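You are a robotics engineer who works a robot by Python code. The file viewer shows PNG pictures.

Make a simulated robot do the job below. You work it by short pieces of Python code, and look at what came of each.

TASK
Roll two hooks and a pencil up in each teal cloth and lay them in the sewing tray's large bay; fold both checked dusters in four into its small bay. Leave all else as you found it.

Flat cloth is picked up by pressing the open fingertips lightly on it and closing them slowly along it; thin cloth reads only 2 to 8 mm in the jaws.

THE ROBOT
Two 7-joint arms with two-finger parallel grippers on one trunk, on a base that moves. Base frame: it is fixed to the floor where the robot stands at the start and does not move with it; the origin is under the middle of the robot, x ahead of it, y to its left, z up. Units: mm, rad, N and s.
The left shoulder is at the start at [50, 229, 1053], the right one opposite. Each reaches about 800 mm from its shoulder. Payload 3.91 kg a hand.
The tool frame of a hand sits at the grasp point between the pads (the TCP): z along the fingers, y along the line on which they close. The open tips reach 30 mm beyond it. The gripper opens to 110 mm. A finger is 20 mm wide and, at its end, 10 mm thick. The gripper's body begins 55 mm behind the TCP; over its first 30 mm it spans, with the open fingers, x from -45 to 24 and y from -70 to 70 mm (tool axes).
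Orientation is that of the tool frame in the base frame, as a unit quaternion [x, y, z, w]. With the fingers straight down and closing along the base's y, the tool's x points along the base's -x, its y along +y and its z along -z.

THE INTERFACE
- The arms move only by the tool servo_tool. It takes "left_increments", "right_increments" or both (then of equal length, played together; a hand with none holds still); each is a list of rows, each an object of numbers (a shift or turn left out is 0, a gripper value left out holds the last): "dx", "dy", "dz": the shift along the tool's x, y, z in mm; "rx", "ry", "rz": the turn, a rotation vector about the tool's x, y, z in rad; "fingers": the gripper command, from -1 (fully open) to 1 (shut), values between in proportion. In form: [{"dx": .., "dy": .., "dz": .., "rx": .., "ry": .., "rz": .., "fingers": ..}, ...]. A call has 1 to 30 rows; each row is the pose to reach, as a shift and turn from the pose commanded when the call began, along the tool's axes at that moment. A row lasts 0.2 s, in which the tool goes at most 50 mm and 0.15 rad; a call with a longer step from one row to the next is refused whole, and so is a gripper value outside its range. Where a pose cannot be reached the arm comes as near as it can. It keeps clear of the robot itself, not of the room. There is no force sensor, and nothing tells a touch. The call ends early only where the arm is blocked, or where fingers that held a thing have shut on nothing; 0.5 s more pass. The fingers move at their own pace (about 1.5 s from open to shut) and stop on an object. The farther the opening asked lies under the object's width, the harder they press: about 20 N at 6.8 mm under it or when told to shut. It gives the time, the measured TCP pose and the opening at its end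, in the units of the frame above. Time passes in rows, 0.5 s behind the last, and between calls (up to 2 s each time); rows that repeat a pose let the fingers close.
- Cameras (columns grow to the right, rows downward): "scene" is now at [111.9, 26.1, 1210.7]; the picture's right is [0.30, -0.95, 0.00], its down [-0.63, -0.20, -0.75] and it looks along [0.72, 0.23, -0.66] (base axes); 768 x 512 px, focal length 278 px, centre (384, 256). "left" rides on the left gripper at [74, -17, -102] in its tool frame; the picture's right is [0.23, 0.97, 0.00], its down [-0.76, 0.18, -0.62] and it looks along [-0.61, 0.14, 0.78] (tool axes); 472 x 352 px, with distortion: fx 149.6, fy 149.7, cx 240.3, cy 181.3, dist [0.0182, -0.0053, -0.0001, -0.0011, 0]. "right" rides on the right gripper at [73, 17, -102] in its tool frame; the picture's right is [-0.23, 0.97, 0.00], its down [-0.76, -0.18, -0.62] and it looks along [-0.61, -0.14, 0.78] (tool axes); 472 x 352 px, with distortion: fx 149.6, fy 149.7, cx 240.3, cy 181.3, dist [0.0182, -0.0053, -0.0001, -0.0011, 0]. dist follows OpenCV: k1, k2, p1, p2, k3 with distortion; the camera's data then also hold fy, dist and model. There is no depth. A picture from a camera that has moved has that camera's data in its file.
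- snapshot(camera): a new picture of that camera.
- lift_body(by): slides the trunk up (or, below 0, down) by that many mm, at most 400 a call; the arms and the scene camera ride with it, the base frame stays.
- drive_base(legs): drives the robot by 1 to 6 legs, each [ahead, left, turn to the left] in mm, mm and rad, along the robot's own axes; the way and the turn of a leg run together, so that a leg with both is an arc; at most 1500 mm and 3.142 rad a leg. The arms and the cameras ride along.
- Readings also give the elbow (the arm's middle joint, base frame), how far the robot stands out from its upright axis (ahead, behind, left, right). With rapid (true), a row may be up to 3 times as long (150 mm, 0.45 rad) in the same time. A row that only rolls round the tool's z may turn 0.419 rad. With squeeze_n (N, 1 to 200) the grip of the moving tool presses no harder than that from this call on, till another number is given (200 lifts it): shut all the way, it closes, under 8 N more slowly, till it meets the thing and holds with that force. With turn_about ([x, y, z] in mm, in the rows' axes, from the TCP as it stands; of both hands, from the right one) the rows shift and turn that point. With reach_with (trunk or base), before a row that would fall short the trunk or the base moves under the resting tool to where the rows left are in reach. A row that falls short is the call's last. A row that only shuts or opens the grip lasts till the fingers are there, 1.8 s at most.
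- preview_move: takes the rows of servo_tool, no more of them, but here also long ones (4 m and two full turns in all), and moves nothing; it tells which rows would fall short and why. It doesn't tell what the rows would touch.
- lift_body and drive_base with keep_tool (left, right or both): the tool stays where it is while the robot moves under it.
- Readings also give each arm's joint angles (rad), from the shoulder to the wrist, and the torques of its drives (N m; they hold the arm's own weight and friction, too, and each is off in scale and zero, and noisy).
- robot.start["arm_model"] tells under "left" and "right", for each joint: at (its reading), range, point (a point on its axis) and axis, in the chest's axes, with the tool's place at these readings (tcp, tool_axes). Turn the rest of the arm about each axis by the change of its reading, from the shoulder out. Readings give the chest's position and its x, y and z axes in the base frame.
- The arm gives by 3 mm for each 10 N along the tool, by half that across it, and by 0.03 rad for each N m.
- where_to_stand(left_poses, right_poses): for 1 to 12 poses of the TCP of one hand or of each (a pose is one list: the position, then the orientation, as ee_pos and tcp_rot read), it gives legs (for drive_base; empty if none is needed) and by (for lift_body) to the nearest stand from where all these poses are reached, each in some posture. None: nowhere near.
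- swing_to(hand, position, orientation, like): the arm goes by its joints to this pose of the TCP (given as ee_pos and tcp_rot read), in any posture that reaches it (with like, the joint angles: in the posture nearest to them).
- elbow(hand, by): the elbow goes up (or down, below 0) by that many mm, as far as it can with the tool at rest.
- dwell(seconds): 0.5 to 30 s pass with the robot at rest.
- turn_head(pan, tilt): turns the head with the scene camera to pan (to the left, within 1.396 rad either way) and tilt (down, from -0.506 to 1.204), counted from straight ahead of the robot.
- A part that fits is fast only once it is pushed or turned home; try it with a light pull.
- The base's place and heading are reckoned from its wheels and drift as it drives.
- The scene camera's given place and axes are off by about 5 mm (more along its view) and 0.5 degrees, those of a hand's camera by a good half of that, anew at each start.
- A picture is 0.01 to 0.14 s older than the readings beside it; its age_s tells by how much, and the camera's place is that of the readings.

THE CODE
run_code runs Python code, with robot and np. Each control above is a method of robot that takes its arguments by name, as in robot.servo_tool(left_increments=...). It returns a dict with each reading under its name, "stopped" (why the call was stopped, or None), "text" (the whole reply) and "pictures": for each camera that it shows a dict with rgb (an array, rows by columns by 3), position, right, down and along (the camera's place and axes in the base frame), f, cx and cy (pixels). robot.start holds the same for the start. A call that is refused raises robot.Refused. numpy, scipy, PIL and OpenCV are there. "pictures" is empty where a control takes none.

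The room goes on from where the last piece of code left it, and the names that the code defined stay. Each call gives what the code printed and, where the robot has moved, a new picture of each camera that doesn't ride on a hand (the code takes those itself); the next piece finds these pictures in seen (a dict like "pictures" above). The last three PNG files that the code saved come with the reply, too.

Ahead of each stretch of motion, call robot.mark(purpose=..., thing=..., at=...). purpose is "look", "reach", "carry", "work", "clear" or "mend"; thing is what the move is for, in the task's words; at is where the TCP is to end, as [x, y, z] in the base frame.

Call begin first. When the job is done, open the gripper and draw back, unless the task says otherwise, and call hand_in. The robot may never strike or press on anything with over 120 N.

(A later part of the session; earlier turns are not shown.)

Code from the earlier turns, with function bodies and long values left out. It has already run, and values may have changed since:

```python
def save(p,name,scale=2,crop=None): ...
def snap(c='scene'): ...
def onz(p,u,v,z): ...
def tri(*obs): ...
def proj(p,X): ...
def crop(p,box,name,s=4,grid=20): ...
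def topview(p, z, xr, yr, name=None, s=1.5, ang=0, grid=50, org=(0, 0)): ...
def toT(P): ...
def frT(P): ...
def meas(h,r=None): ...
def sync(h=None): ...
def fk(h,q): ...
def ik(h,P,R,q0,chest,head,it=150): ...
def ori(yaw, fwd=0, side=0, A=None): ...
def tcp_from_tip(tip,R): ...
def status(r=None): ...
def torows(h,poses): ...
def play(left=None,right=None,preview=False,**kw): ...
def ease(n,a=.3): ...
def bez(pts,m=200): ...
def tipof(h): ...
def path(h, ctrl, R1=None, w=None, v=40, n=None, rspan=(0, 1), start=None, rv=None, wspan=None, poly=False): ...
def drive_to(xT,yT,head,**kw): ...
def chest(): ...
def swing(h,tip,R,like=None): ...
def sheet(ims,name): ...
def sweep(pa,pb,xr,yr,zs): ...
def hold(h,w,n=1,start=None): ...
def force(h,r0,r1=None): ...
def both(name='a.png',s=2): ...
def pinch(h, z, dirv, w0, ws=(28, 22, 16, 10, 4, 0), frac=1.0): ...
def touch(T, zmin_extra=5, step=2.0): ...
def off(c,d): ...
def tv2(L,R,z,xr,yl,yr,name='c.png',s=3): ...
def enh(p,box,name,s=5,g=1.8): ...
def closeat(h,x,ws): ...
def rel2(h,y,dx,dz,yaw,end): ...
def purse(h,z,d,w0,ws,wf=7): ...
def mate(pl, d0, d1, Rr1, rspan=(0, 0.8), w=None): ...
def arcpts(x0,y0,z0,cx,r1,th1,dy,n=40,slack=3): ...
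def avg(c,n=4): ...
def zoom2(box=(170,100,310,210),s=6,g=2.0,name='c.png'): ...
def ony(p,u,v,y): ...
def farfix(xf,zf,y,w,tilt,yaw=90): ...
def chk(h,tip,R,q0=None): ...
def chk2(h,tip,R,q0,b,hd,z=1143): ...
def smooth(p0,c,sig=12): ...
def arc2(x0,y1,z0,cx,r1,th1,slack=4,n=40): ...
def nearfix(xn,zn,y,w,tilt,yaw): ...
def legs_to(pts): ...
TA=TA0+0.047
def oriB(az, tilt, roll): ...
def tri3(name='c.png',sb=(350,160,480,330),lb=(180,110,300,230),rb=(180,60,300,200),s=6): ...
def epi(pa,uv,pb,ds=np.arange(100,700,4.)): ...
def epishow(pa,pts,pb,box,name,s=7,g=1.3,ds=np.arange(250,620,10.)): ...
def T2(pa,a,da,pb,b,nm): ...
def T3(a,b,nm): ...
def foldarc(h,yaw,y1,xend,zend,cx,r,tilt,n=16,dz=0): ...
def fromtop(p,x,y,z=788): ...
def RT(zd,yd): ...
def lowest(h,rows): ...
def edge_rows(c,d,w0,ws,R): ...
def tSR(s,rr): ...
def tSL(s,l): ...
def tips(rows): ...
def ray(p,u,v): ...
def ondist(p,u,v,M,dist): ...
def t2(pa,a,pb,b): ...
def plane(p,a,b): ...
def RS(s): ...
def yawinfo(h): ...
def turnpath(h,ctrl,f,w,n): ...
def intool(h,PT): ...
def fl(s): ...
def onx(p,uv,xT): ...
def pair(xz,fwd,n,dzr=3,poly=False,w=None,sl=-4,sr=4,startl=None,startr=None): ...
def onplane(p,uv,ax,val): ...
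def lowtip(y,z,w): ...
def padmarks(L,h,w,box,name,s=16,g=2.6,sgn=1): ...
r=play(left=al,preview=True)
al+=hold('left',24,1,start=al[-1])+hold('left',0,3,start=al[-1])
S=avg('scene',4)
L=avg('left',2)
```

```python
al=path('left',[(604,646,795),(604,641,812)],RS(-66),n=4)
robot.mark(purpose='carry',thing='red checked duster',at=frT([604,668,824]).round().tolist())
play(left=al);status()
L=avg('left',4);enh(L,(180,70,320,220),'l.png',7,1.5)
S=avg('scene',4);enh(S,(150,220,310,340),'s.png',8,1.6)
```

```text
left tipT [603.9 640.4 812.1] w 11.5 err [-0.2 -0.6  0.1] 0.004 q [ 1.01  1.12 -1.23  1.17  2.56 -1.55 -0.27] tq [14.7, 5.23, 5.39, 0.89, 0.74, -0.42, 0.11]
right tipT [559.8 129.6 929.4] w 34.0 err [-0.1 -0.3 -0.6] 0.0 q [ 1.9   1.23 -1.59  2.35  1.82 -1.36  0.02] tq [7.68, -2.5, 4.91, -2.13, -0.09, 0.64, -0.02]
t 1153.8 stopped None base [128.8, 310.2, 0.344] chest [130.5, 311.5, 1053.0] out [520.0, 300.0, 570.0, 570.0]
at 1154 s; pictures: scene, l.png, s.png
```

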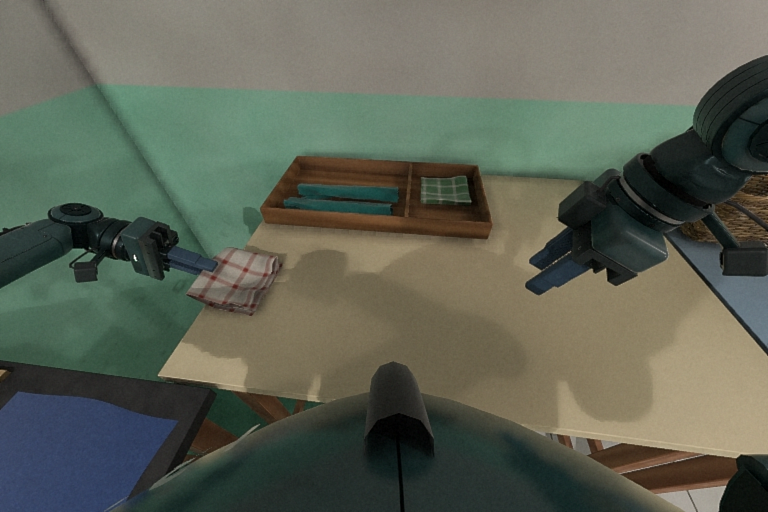

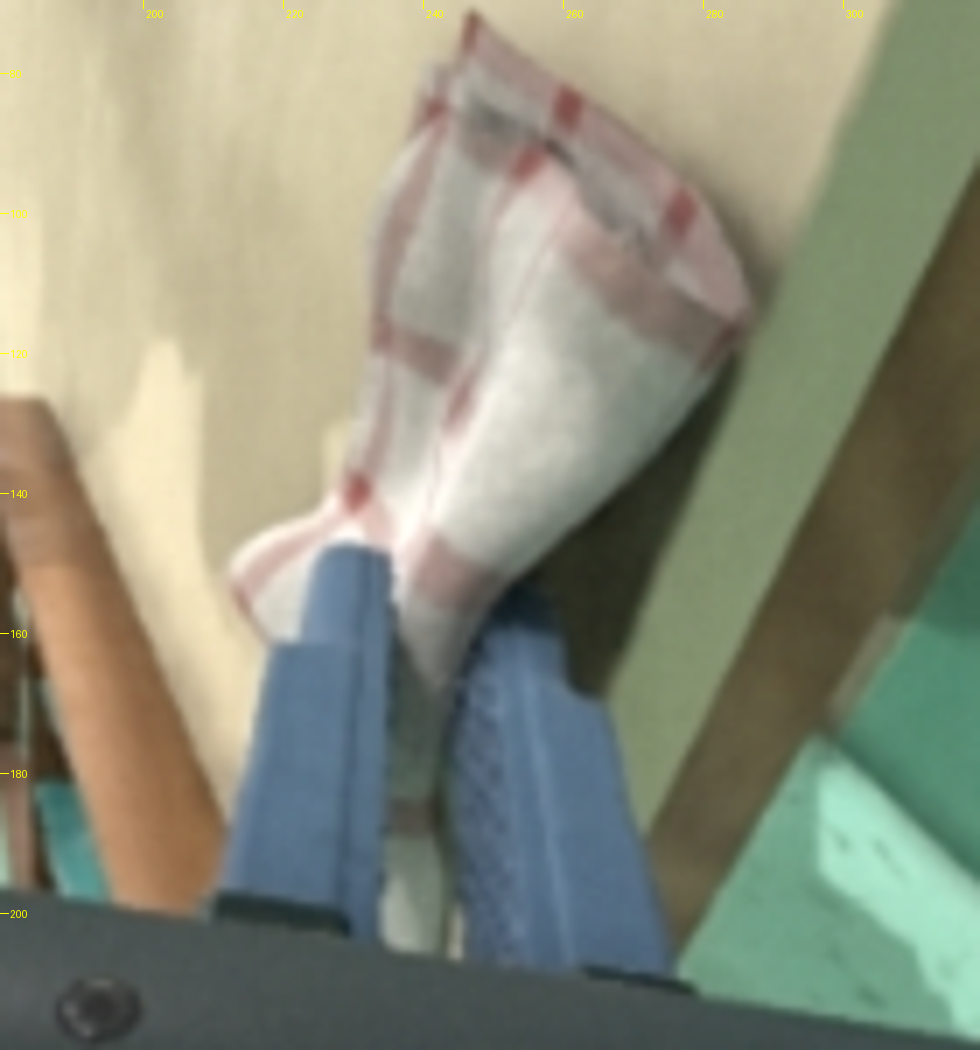

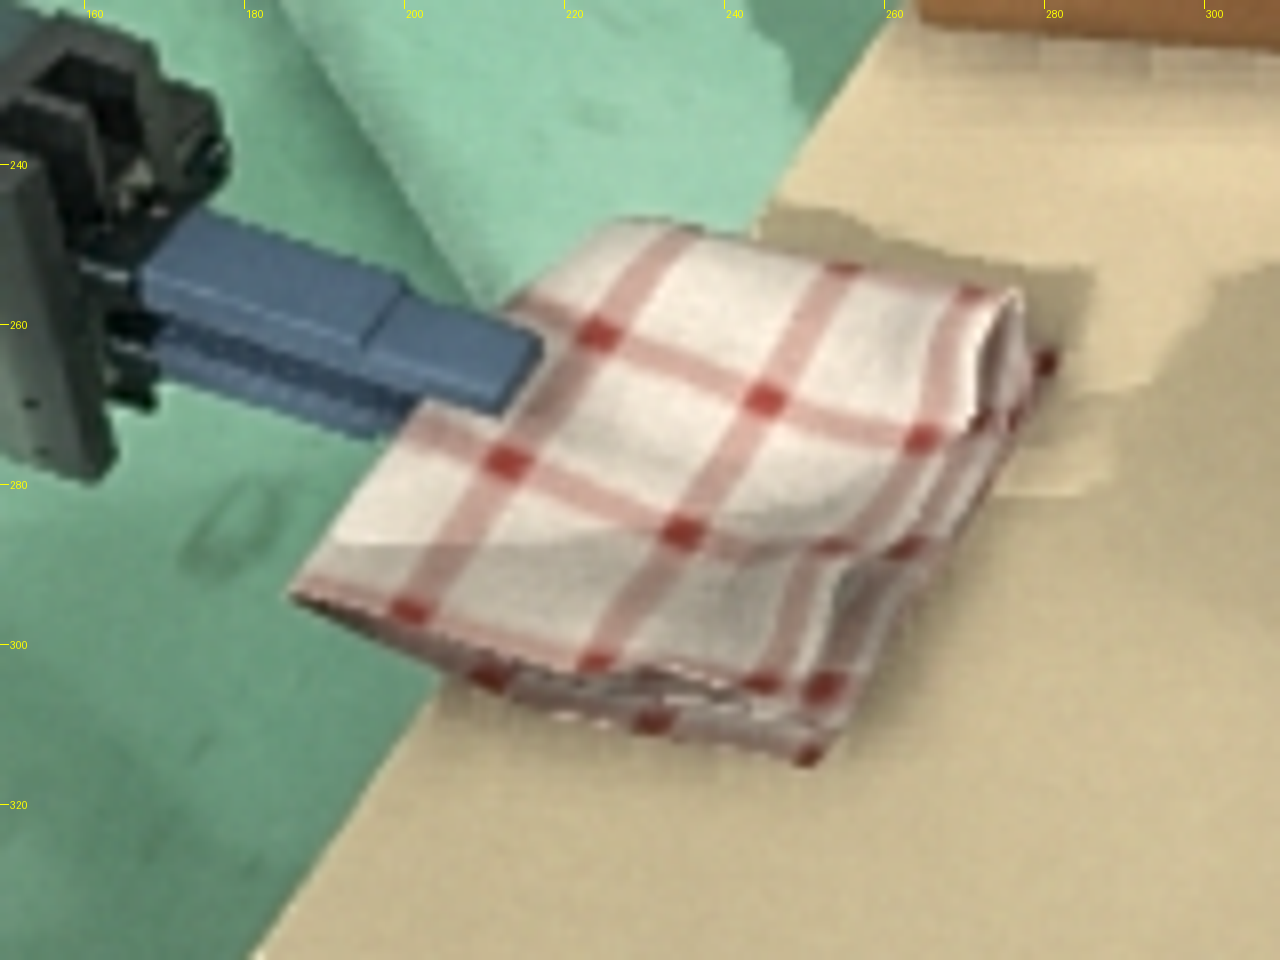

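```python
al=path('left',[(604,628,850),(602,610,890),(600,605,935)],RS(-58),v=16)
robot.mark(purpose='carry',thing='red checked duster',at=frT([600,630,951]).round().tolist())
play(left=al);status()
L=snap('left');enh(L,(180,70,320,220),'l.png',7,1.5)
S=snap('scene');enh(S,(140,160,300,300),'s.png',8,1.6)
Rr=snap('right');enh(Rr,(120,100,360,220),'r.png',5,1.5)
```

```text
left tipT [599.8 604.3 934.8] w 11.5 err [-0.2 -0.8 -0.1] 0.007 q [ 1.26  1.23 -1.18  1.5   2.46 -1.52  0.14] tq [13.29, 3.14, 6.2, 0.56, 0.74, 0.33, 0.18]
right tipT [559.9 129.6 929.4] w 34.0 err [ 0.  -0.3 -0.6] 0.0 q [ 1.9   1.23 -1.59  2.35  1.82 -1.36  0.02] tq [7.5, -2.46, 5.1, -1.66, -0.07, 0.64, 0.03]
t 1156.5 stopped None base [128.8, 310.2, 0.344] chest [130.6, 311.6, 1053.4] out [510.0, 300.0, 570.0, 570.0]
at 1158 s; pictures: scene, l.png, s.png, r.png
```

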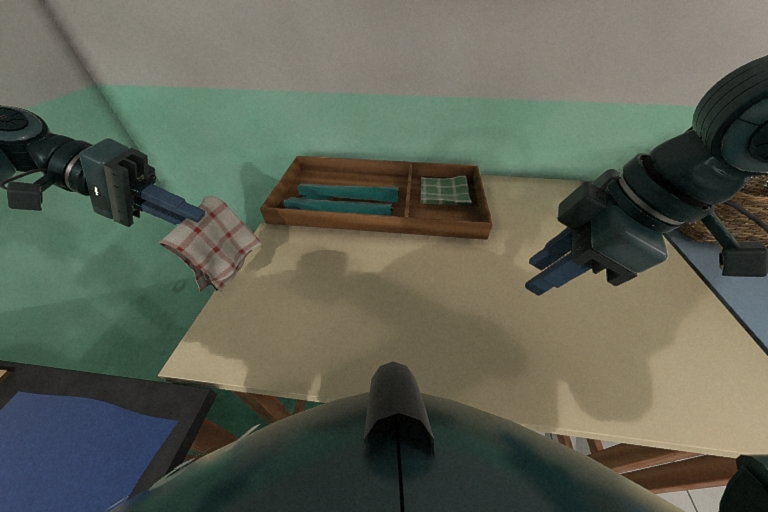

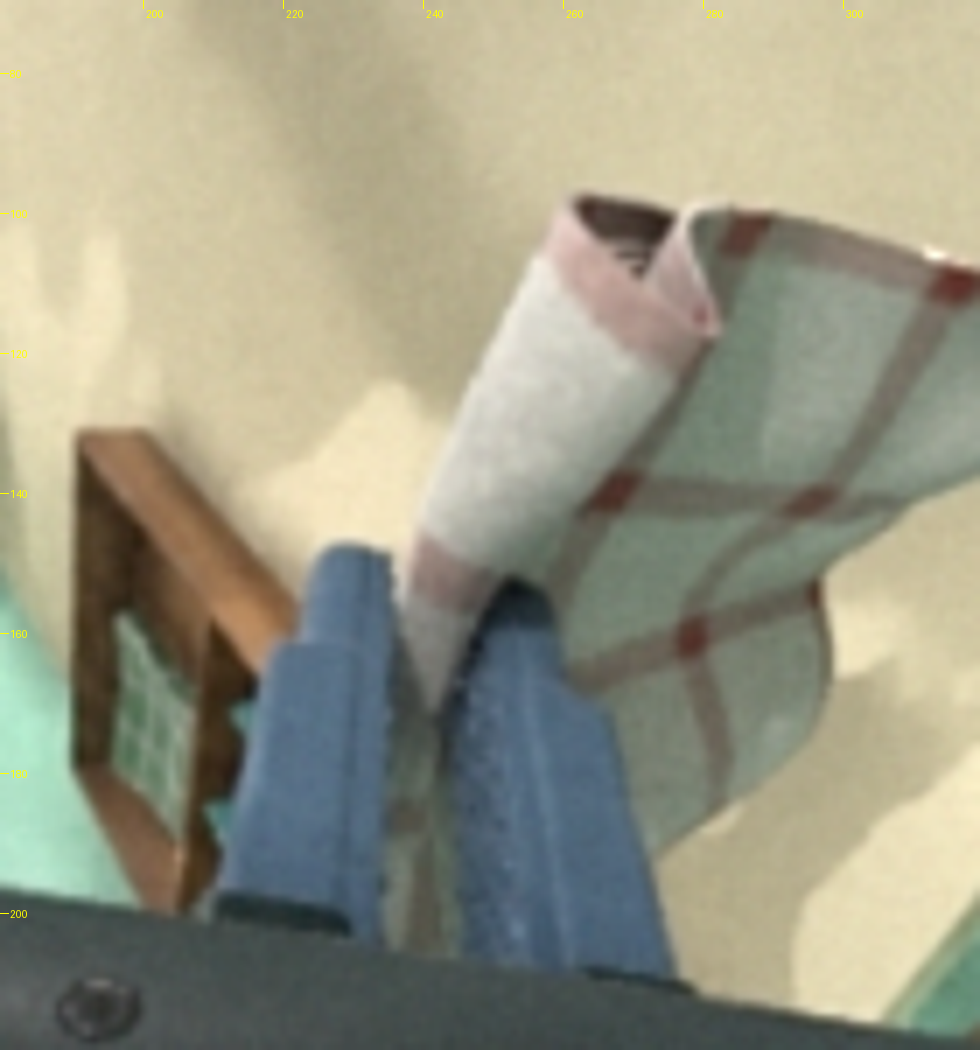

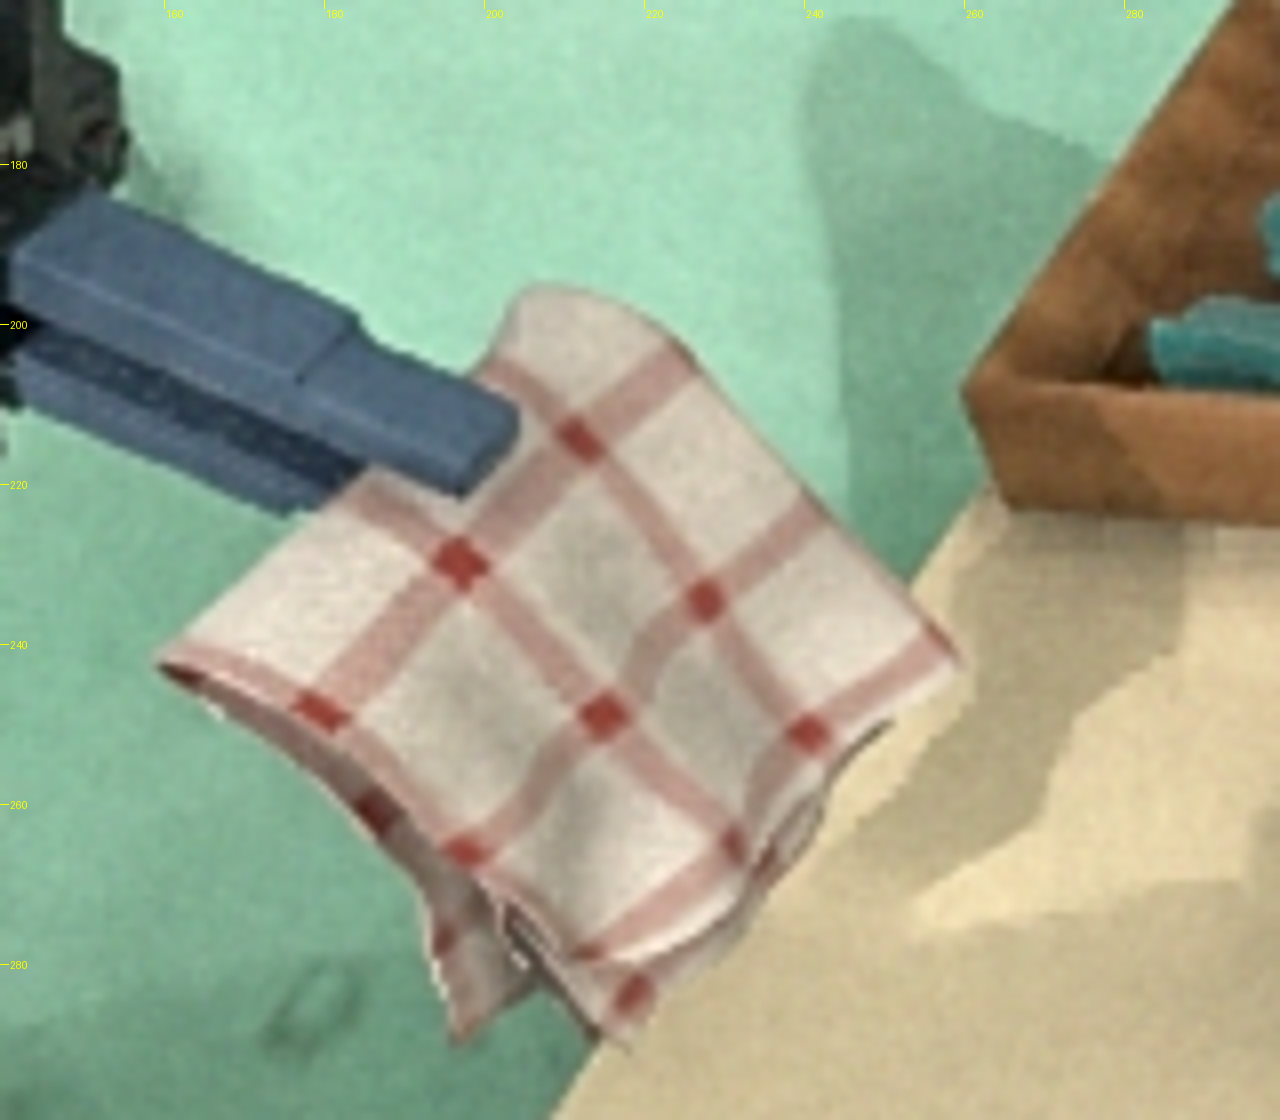

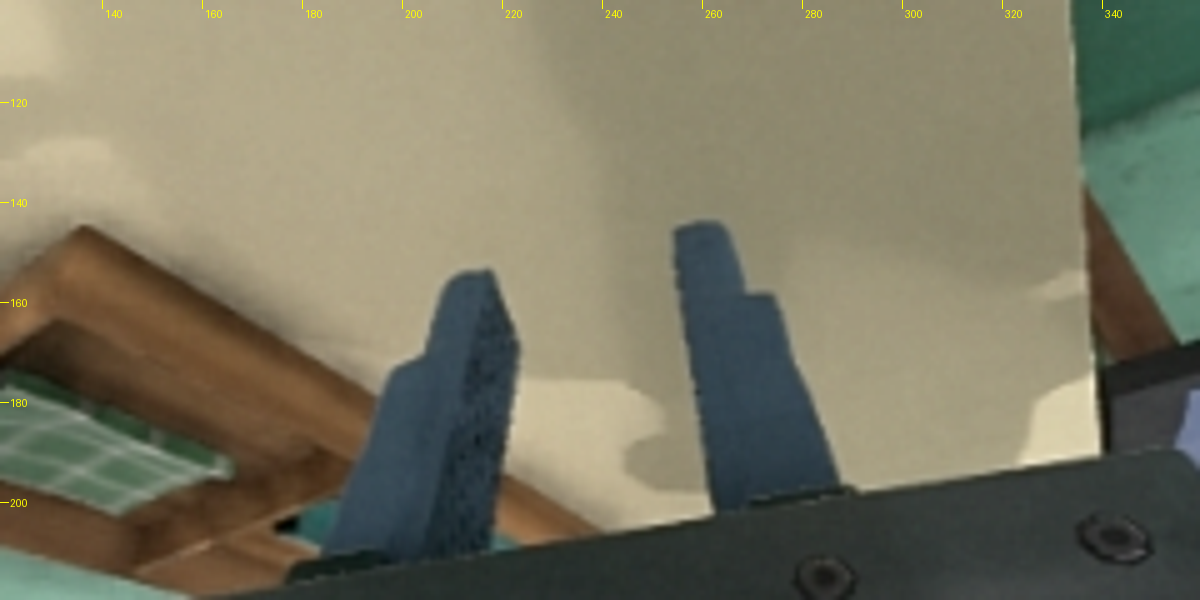

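```python
robot.mark(purpose='carry',thing='red checked duster',at=frT([872,247,829]).round().tolist())
r=drive_to(205,200,-0.31);status();yawinfo('left')
S=snap('scene');L=snap('left');Rr=snap('right')
enh(S,(120,140,380,320),'s.png',5,1.6)
S2=dict(S);S2['rgb']=np.clip(S['rgb']*1.7,0,255).astype(np.uint8)
topview(S2,823,(760,1080),(80,340),'t.png',s=3,ang=TA,grid=20);
```

```text
left tipT [712.3 327.  934.7] w 7.8 err [0. 0. 0.] 0.0 q [ 1.26  1.23 -1.18  1.49  2.47 -1.52  0.14] tq [13.31, 3.1, 6.13, 0.91, 0.79, 0.27, 0.05]
right tipT [474.8 -86.  929.7] w 34.0 err [0. 0. 0.] 0.0 q [ 1.9   1.23 -1.59  2.35  1.82 -1.36  0.02] tq [7.6, -3.27, 5.01, -1.64, -0.07, 0.55, 0.11]
t 1159.7 stopped None base [159.2, 239.9, -0.101] chest [157.8, 240.7, 1053.6] out [500.0, 300.0, 580.0, 570.0]
left x [-0.91  0.42 -0.  ] z [-0.36 -0.77 -0.53]
at 1160 s; pictures: scene, s.png, t.png
```

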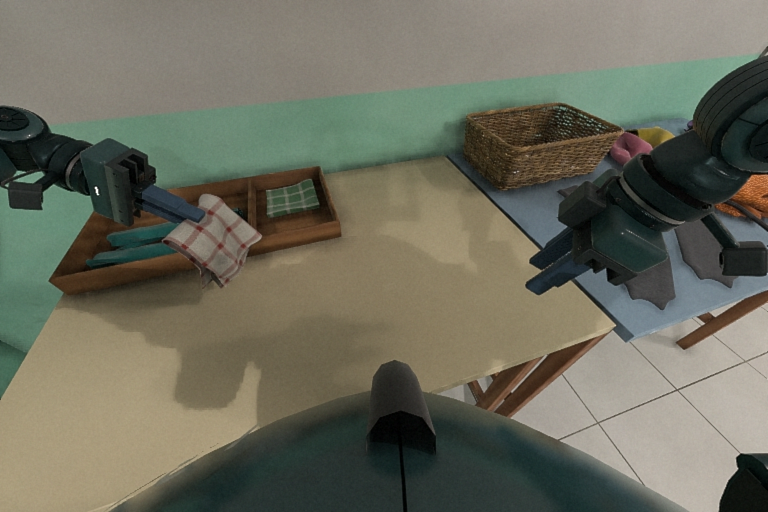

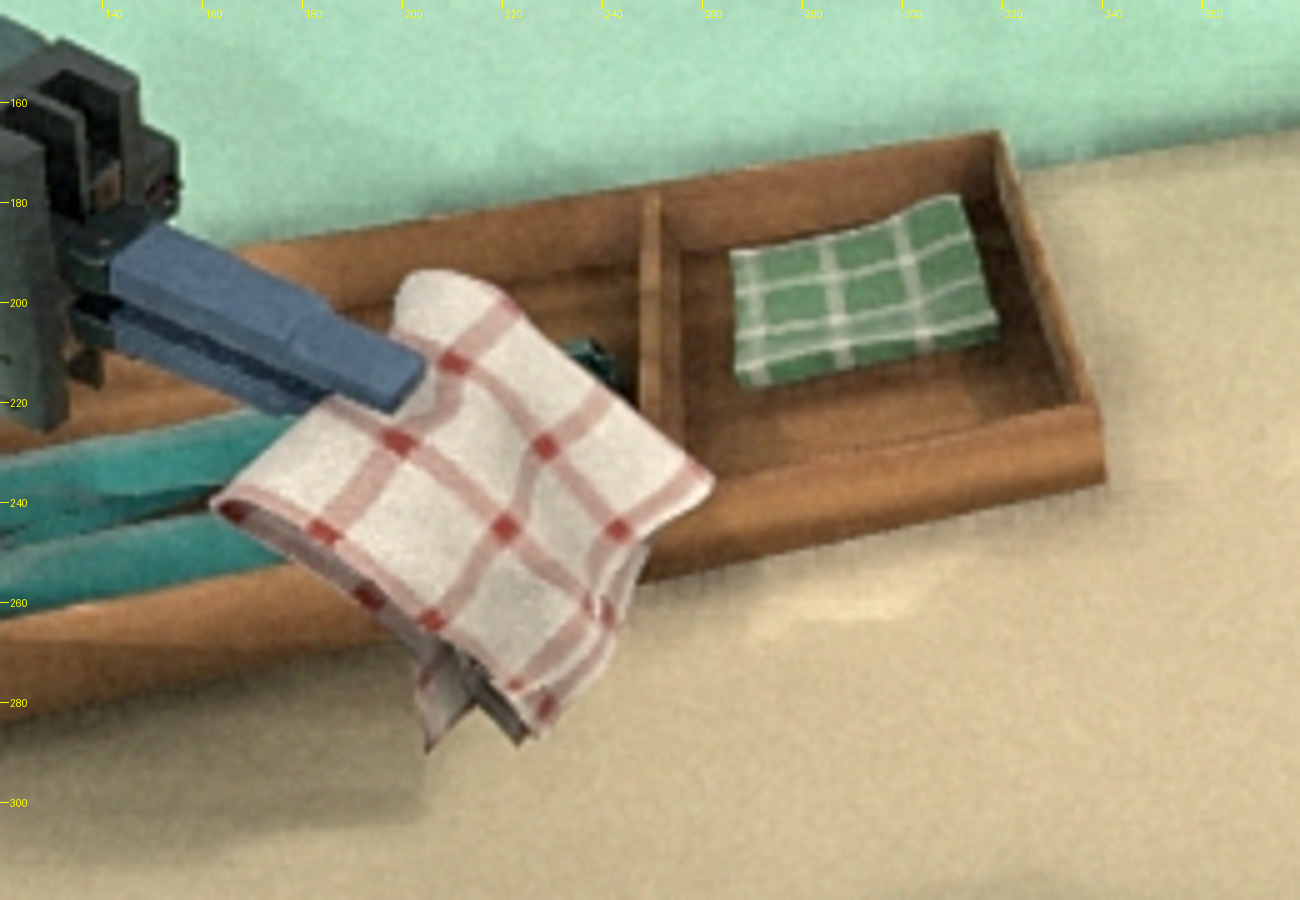

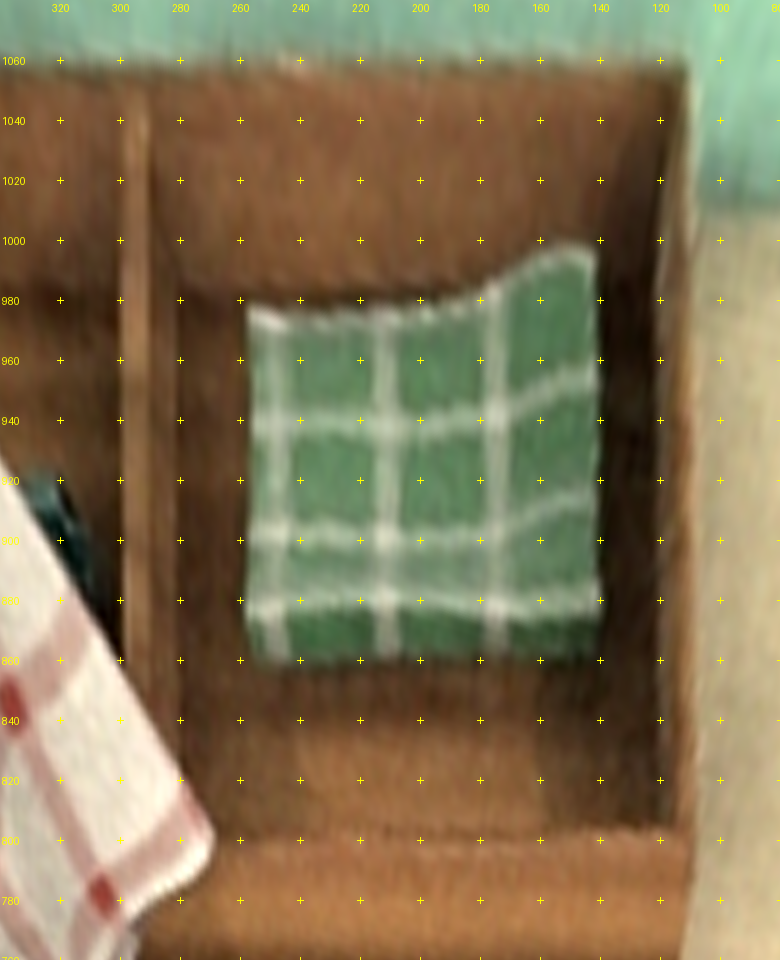

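```python
al=path('left',[(780,280,960),(860,210,955),(873,178,930)],RS(-50),v=24)
b=path('left',[(873,162,908),(873,142,890)],RS(-48),v=12,start=al[-1])
c=path('left',[(873,175,872),(873,212,845),(873,233,805)],RS(-31),v=12,start=b[-1])
print(lowest('left',b+c)[-4:])
r=play(left=al+b+c,preview=True)
if 'every row' in r['text']:
    play(left=al);status()
    S=snap('scene');L=snap('left');Rr=snap('right')
    enh(S,(220,120,380,260),'s.png',8,1.7);enh(L,(180,50,380,220),'l.png',6,1.9)
```

```text
[[918, 328, 854], [918, 333, 848], [918, 335, 844], [918, 337, 842]]
every row is in reach
left tipT [872.5 177.1 930. ] w 7.8 err [-0.6 -0.9  0. ] 0.006 q [ 1.45  0.71 -1.26  1.04  2.09 -1.22  0.54] tq [20.79, 0.87, 5.98, 2.12, 0.5, 0.41, 0.01]
right tipT [474.6 -86.6 929.5] w 34.0 err [-0.2 -0.6 -0.2] 0.0 q [ 1.9   1.23 -1.59  2.36  1.82 -1.36  0.02] tq [7.56, -2.61, 5.41, -1.65, -0.05, 0.62, 0.07]
t 1164.1 stopped None base [159.3, 239.7, -0.101] chest [157.9, 240.2, 1054.4] out [660.0, 300.0, 480.0, 570.0]
at 1165 s; pictures: scene, s.png, l.png
```

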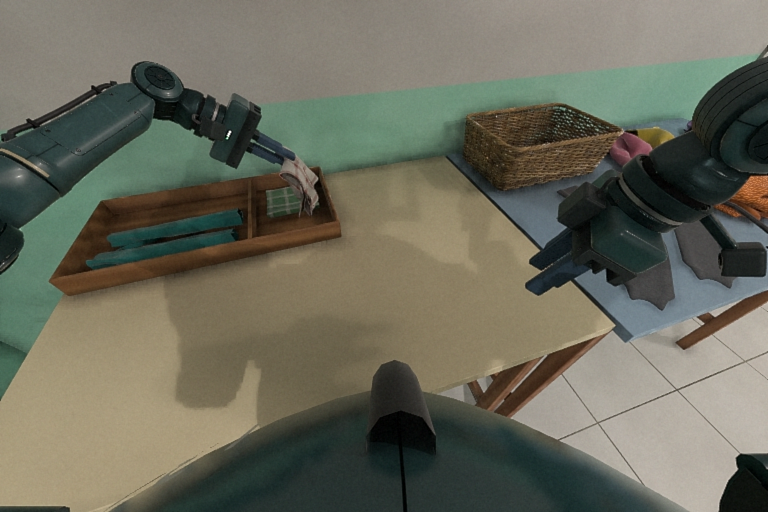

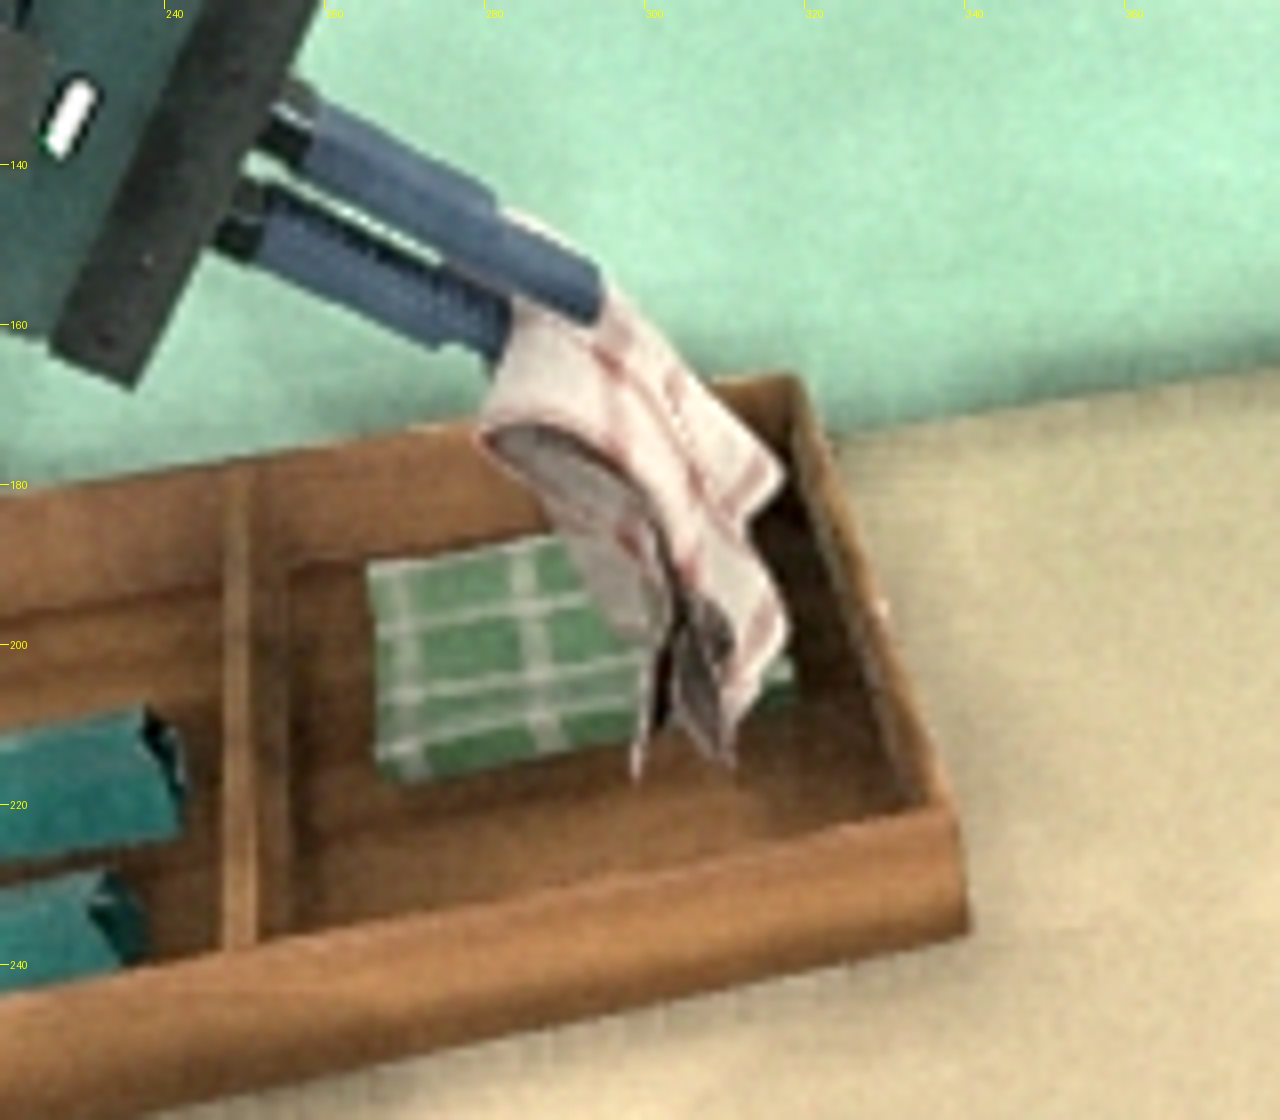

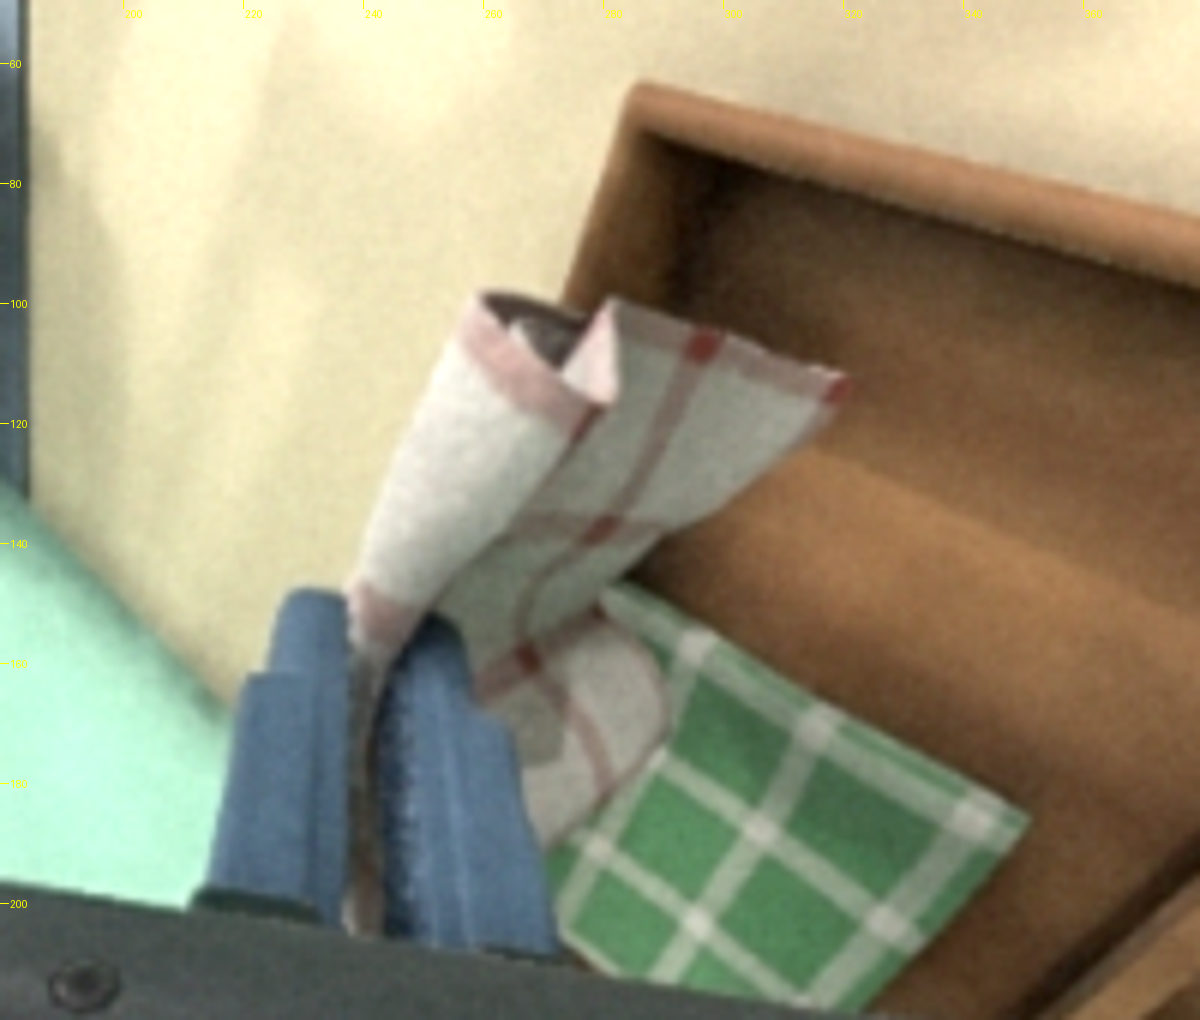

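```python
for n,a,b in (('lowcorner',(299,216.3),(321.3,112)),('low2',(300.5,203),(297,107)),('foldcorner',(280.3,174.5),(280,116.5)),('traycorner',(336.5,220.3),(286.5,70.5)),('greenL',(267,215),(351,186))):
    print(n,tSL(a,b))
print(onx(S,(311,215.3),822),onx(S,(318,198),865),onx(S,(317.5,179),930))
```

```text
lowcorner ([822.0, 193.0, 832.0], 1.7)
low2 ([821.0, 181.0, 866.0], 3.0)
foldcorner ([821.0, 206.0, 933.0], 0.0)
traycorner ([795.0, 119.0, 822.0], 0.5)
greenL ([890.0, 264.0, 802.0], 2.5)
[822.         163.69232971 835.15920947] [865.         139.90194576 846.80462381] [930.         129.34515383 856.59870915]
at 1165 s; pictures: none, as the robot has not moved
```

```python
b=path('left',[(873,160,915),(873,143,896)],RS(-52),v=12)
c=path('left',[(873,165,886),(873,186,876),(873,203,858)],RS(-44),v=11,start=b[-1])
print(tips(b+c).round())
play(left=b+c);status()
S=snap('scene');L=snap('left')
enh(S,(220,120,380,260),'s.png',8,1.7);enh(L,(160,40,360,220),'l.png',6,1.9)
```

```text
[[873. 175. 927.]
 [873. 167. 921.]
 [873. 160. 914.]
 [873. 153. 906.]
 [873. 146. 899.]
 [873. 143. 896.]
 [873. 147. 894.]
 [873. 155. 891.]
 [873. 165. 885.]
 [873. 175. 880.]
 [873. 185. 874.]
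 [873. 194. 867.]
 [873. 200. 861.]
 [873. 203. 858.]]
left tipT [872.7 202.2 857.5] w 7.8 err [-0.3 -0.8 -0.5] 0.003 q [ 1.38  0.73 -1.32  1.04  2.05 -1.19  0.48] tq [21.87, 1.08, 5.66, 1.91, 0.4, 0.57, 0.16]
right tipT [474.6 -86.6 929.5] w 34.0 err [-0.2 -0.6 -0.2] 0.0 q [ 1.9   1.23 -1.59  2.35  1.82 -1.36  0.02] tq [7.59, -2.79, 4.8, -1.81, -0.09, 0.61, 0.12]
t 1168.5 stopped None base [159.3, 239.7, -0.101] chest [157.9, 240.1, 1053.6] out [660.0, 300.0, 490.0, 570.0]
at 1168 s; pictures: scene, s.png, l.png
```

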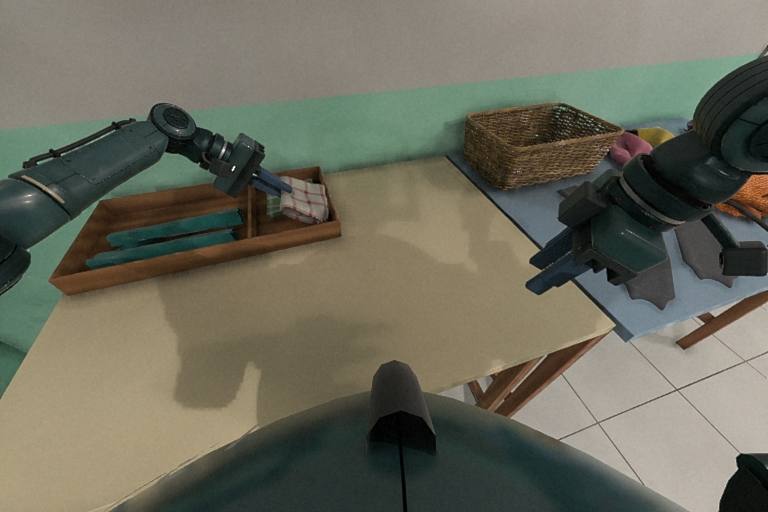

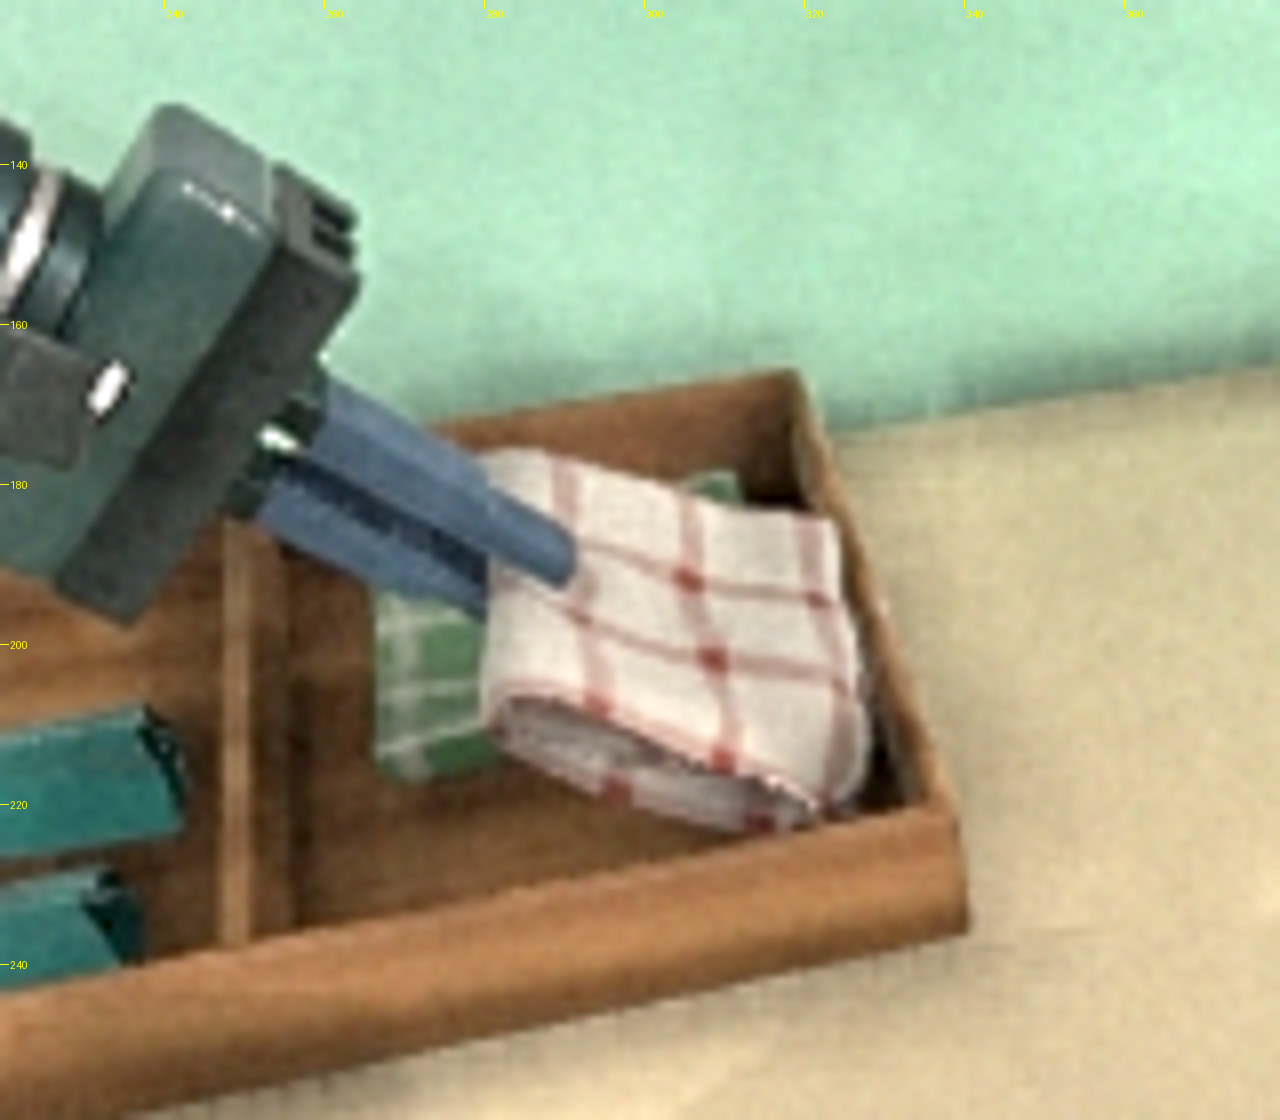

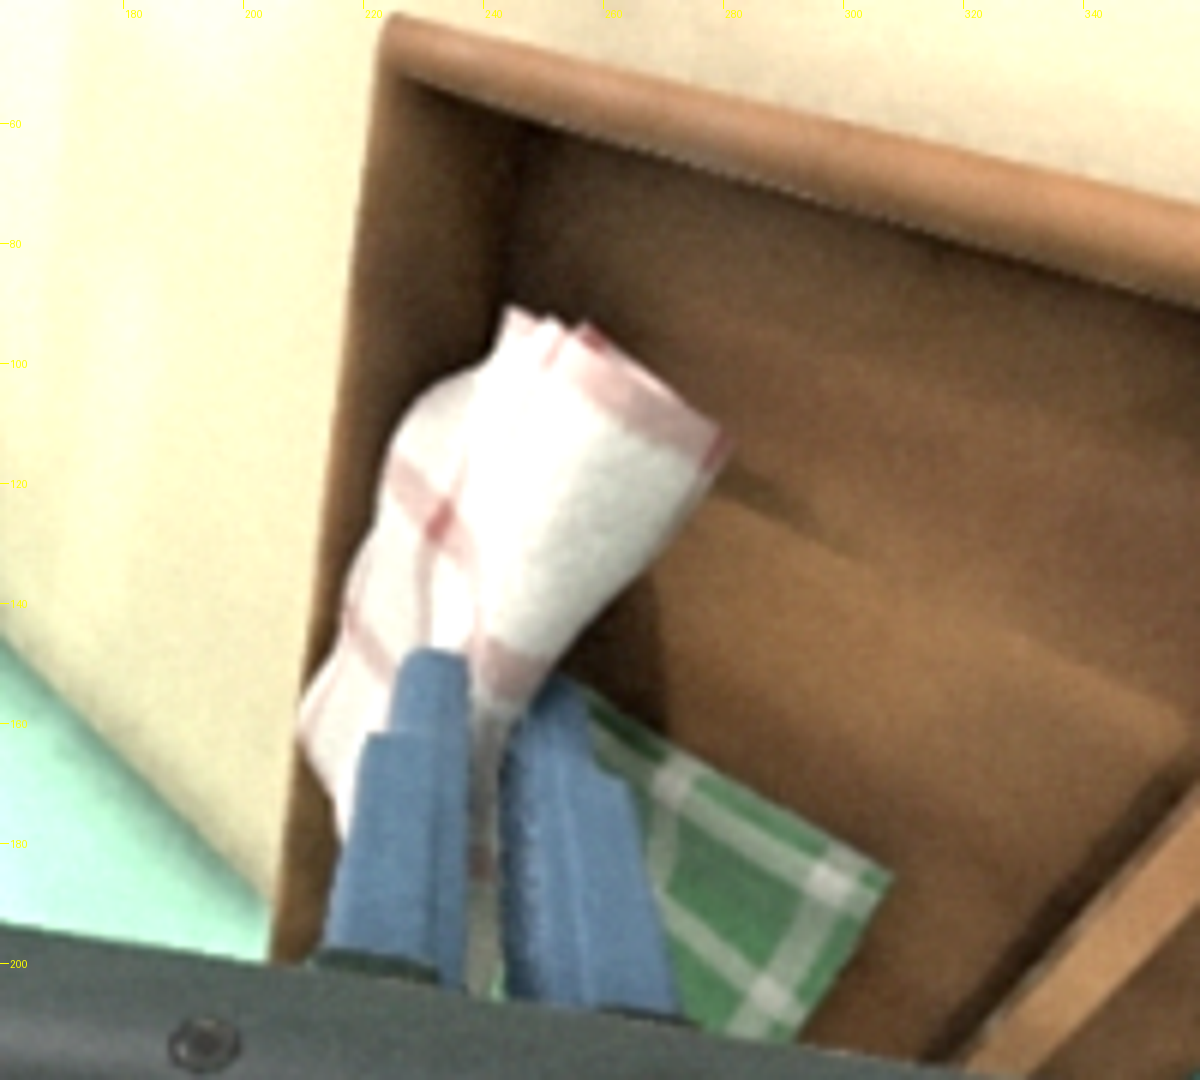

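```python
c=path('left',[(872,222,846),(872,234,828),(872,237,806)],RS(-31),v=10)
print(lowest('left',c))
play(left=c);status()
S=snap('scene');L=snap('left')
enh(S,(220,130,380,260),'s.png',8,1.7);enh(L,(130,30,340,220),'l.png',6,1.6)
```

```text
[[918, 315, 870], [918, 321, 868], [917, 328, 865], [917, 333, 861], [917, 337, 856], [917, 340, 850], [917, 341, 845], [917, 341, 843]]
left tipT [871.9 236.3 805.9] w 7.8 err [-0.1 -0.6 -0.2] 0.006 q [ 1.4   0.73 -1.45  1.03  1.92 -1.21  0.51] tq [20.61, 1.38, 5.84, 1.69, 0.31, 0.46, 0.18]
right tipT [474.5 -86.4 929.5] w 34.0 err [-0.3 -0.4 -0.2] 0.0 q [ 1.9   1.23 -1.59  2.35  1.82 -1.36  0.02] tq [7.56, -2.52, 5.22, -1.54, -0.05, 0.66, 0.03]
t 1170.4 stopped None base [159.3, 239.7, -0.101] chest [157.9, 240.1, 1053.7] out [650.0, 300.0, 480.0, 570.0]
at 1171 s; pictures: scene, s.png, l.png
```

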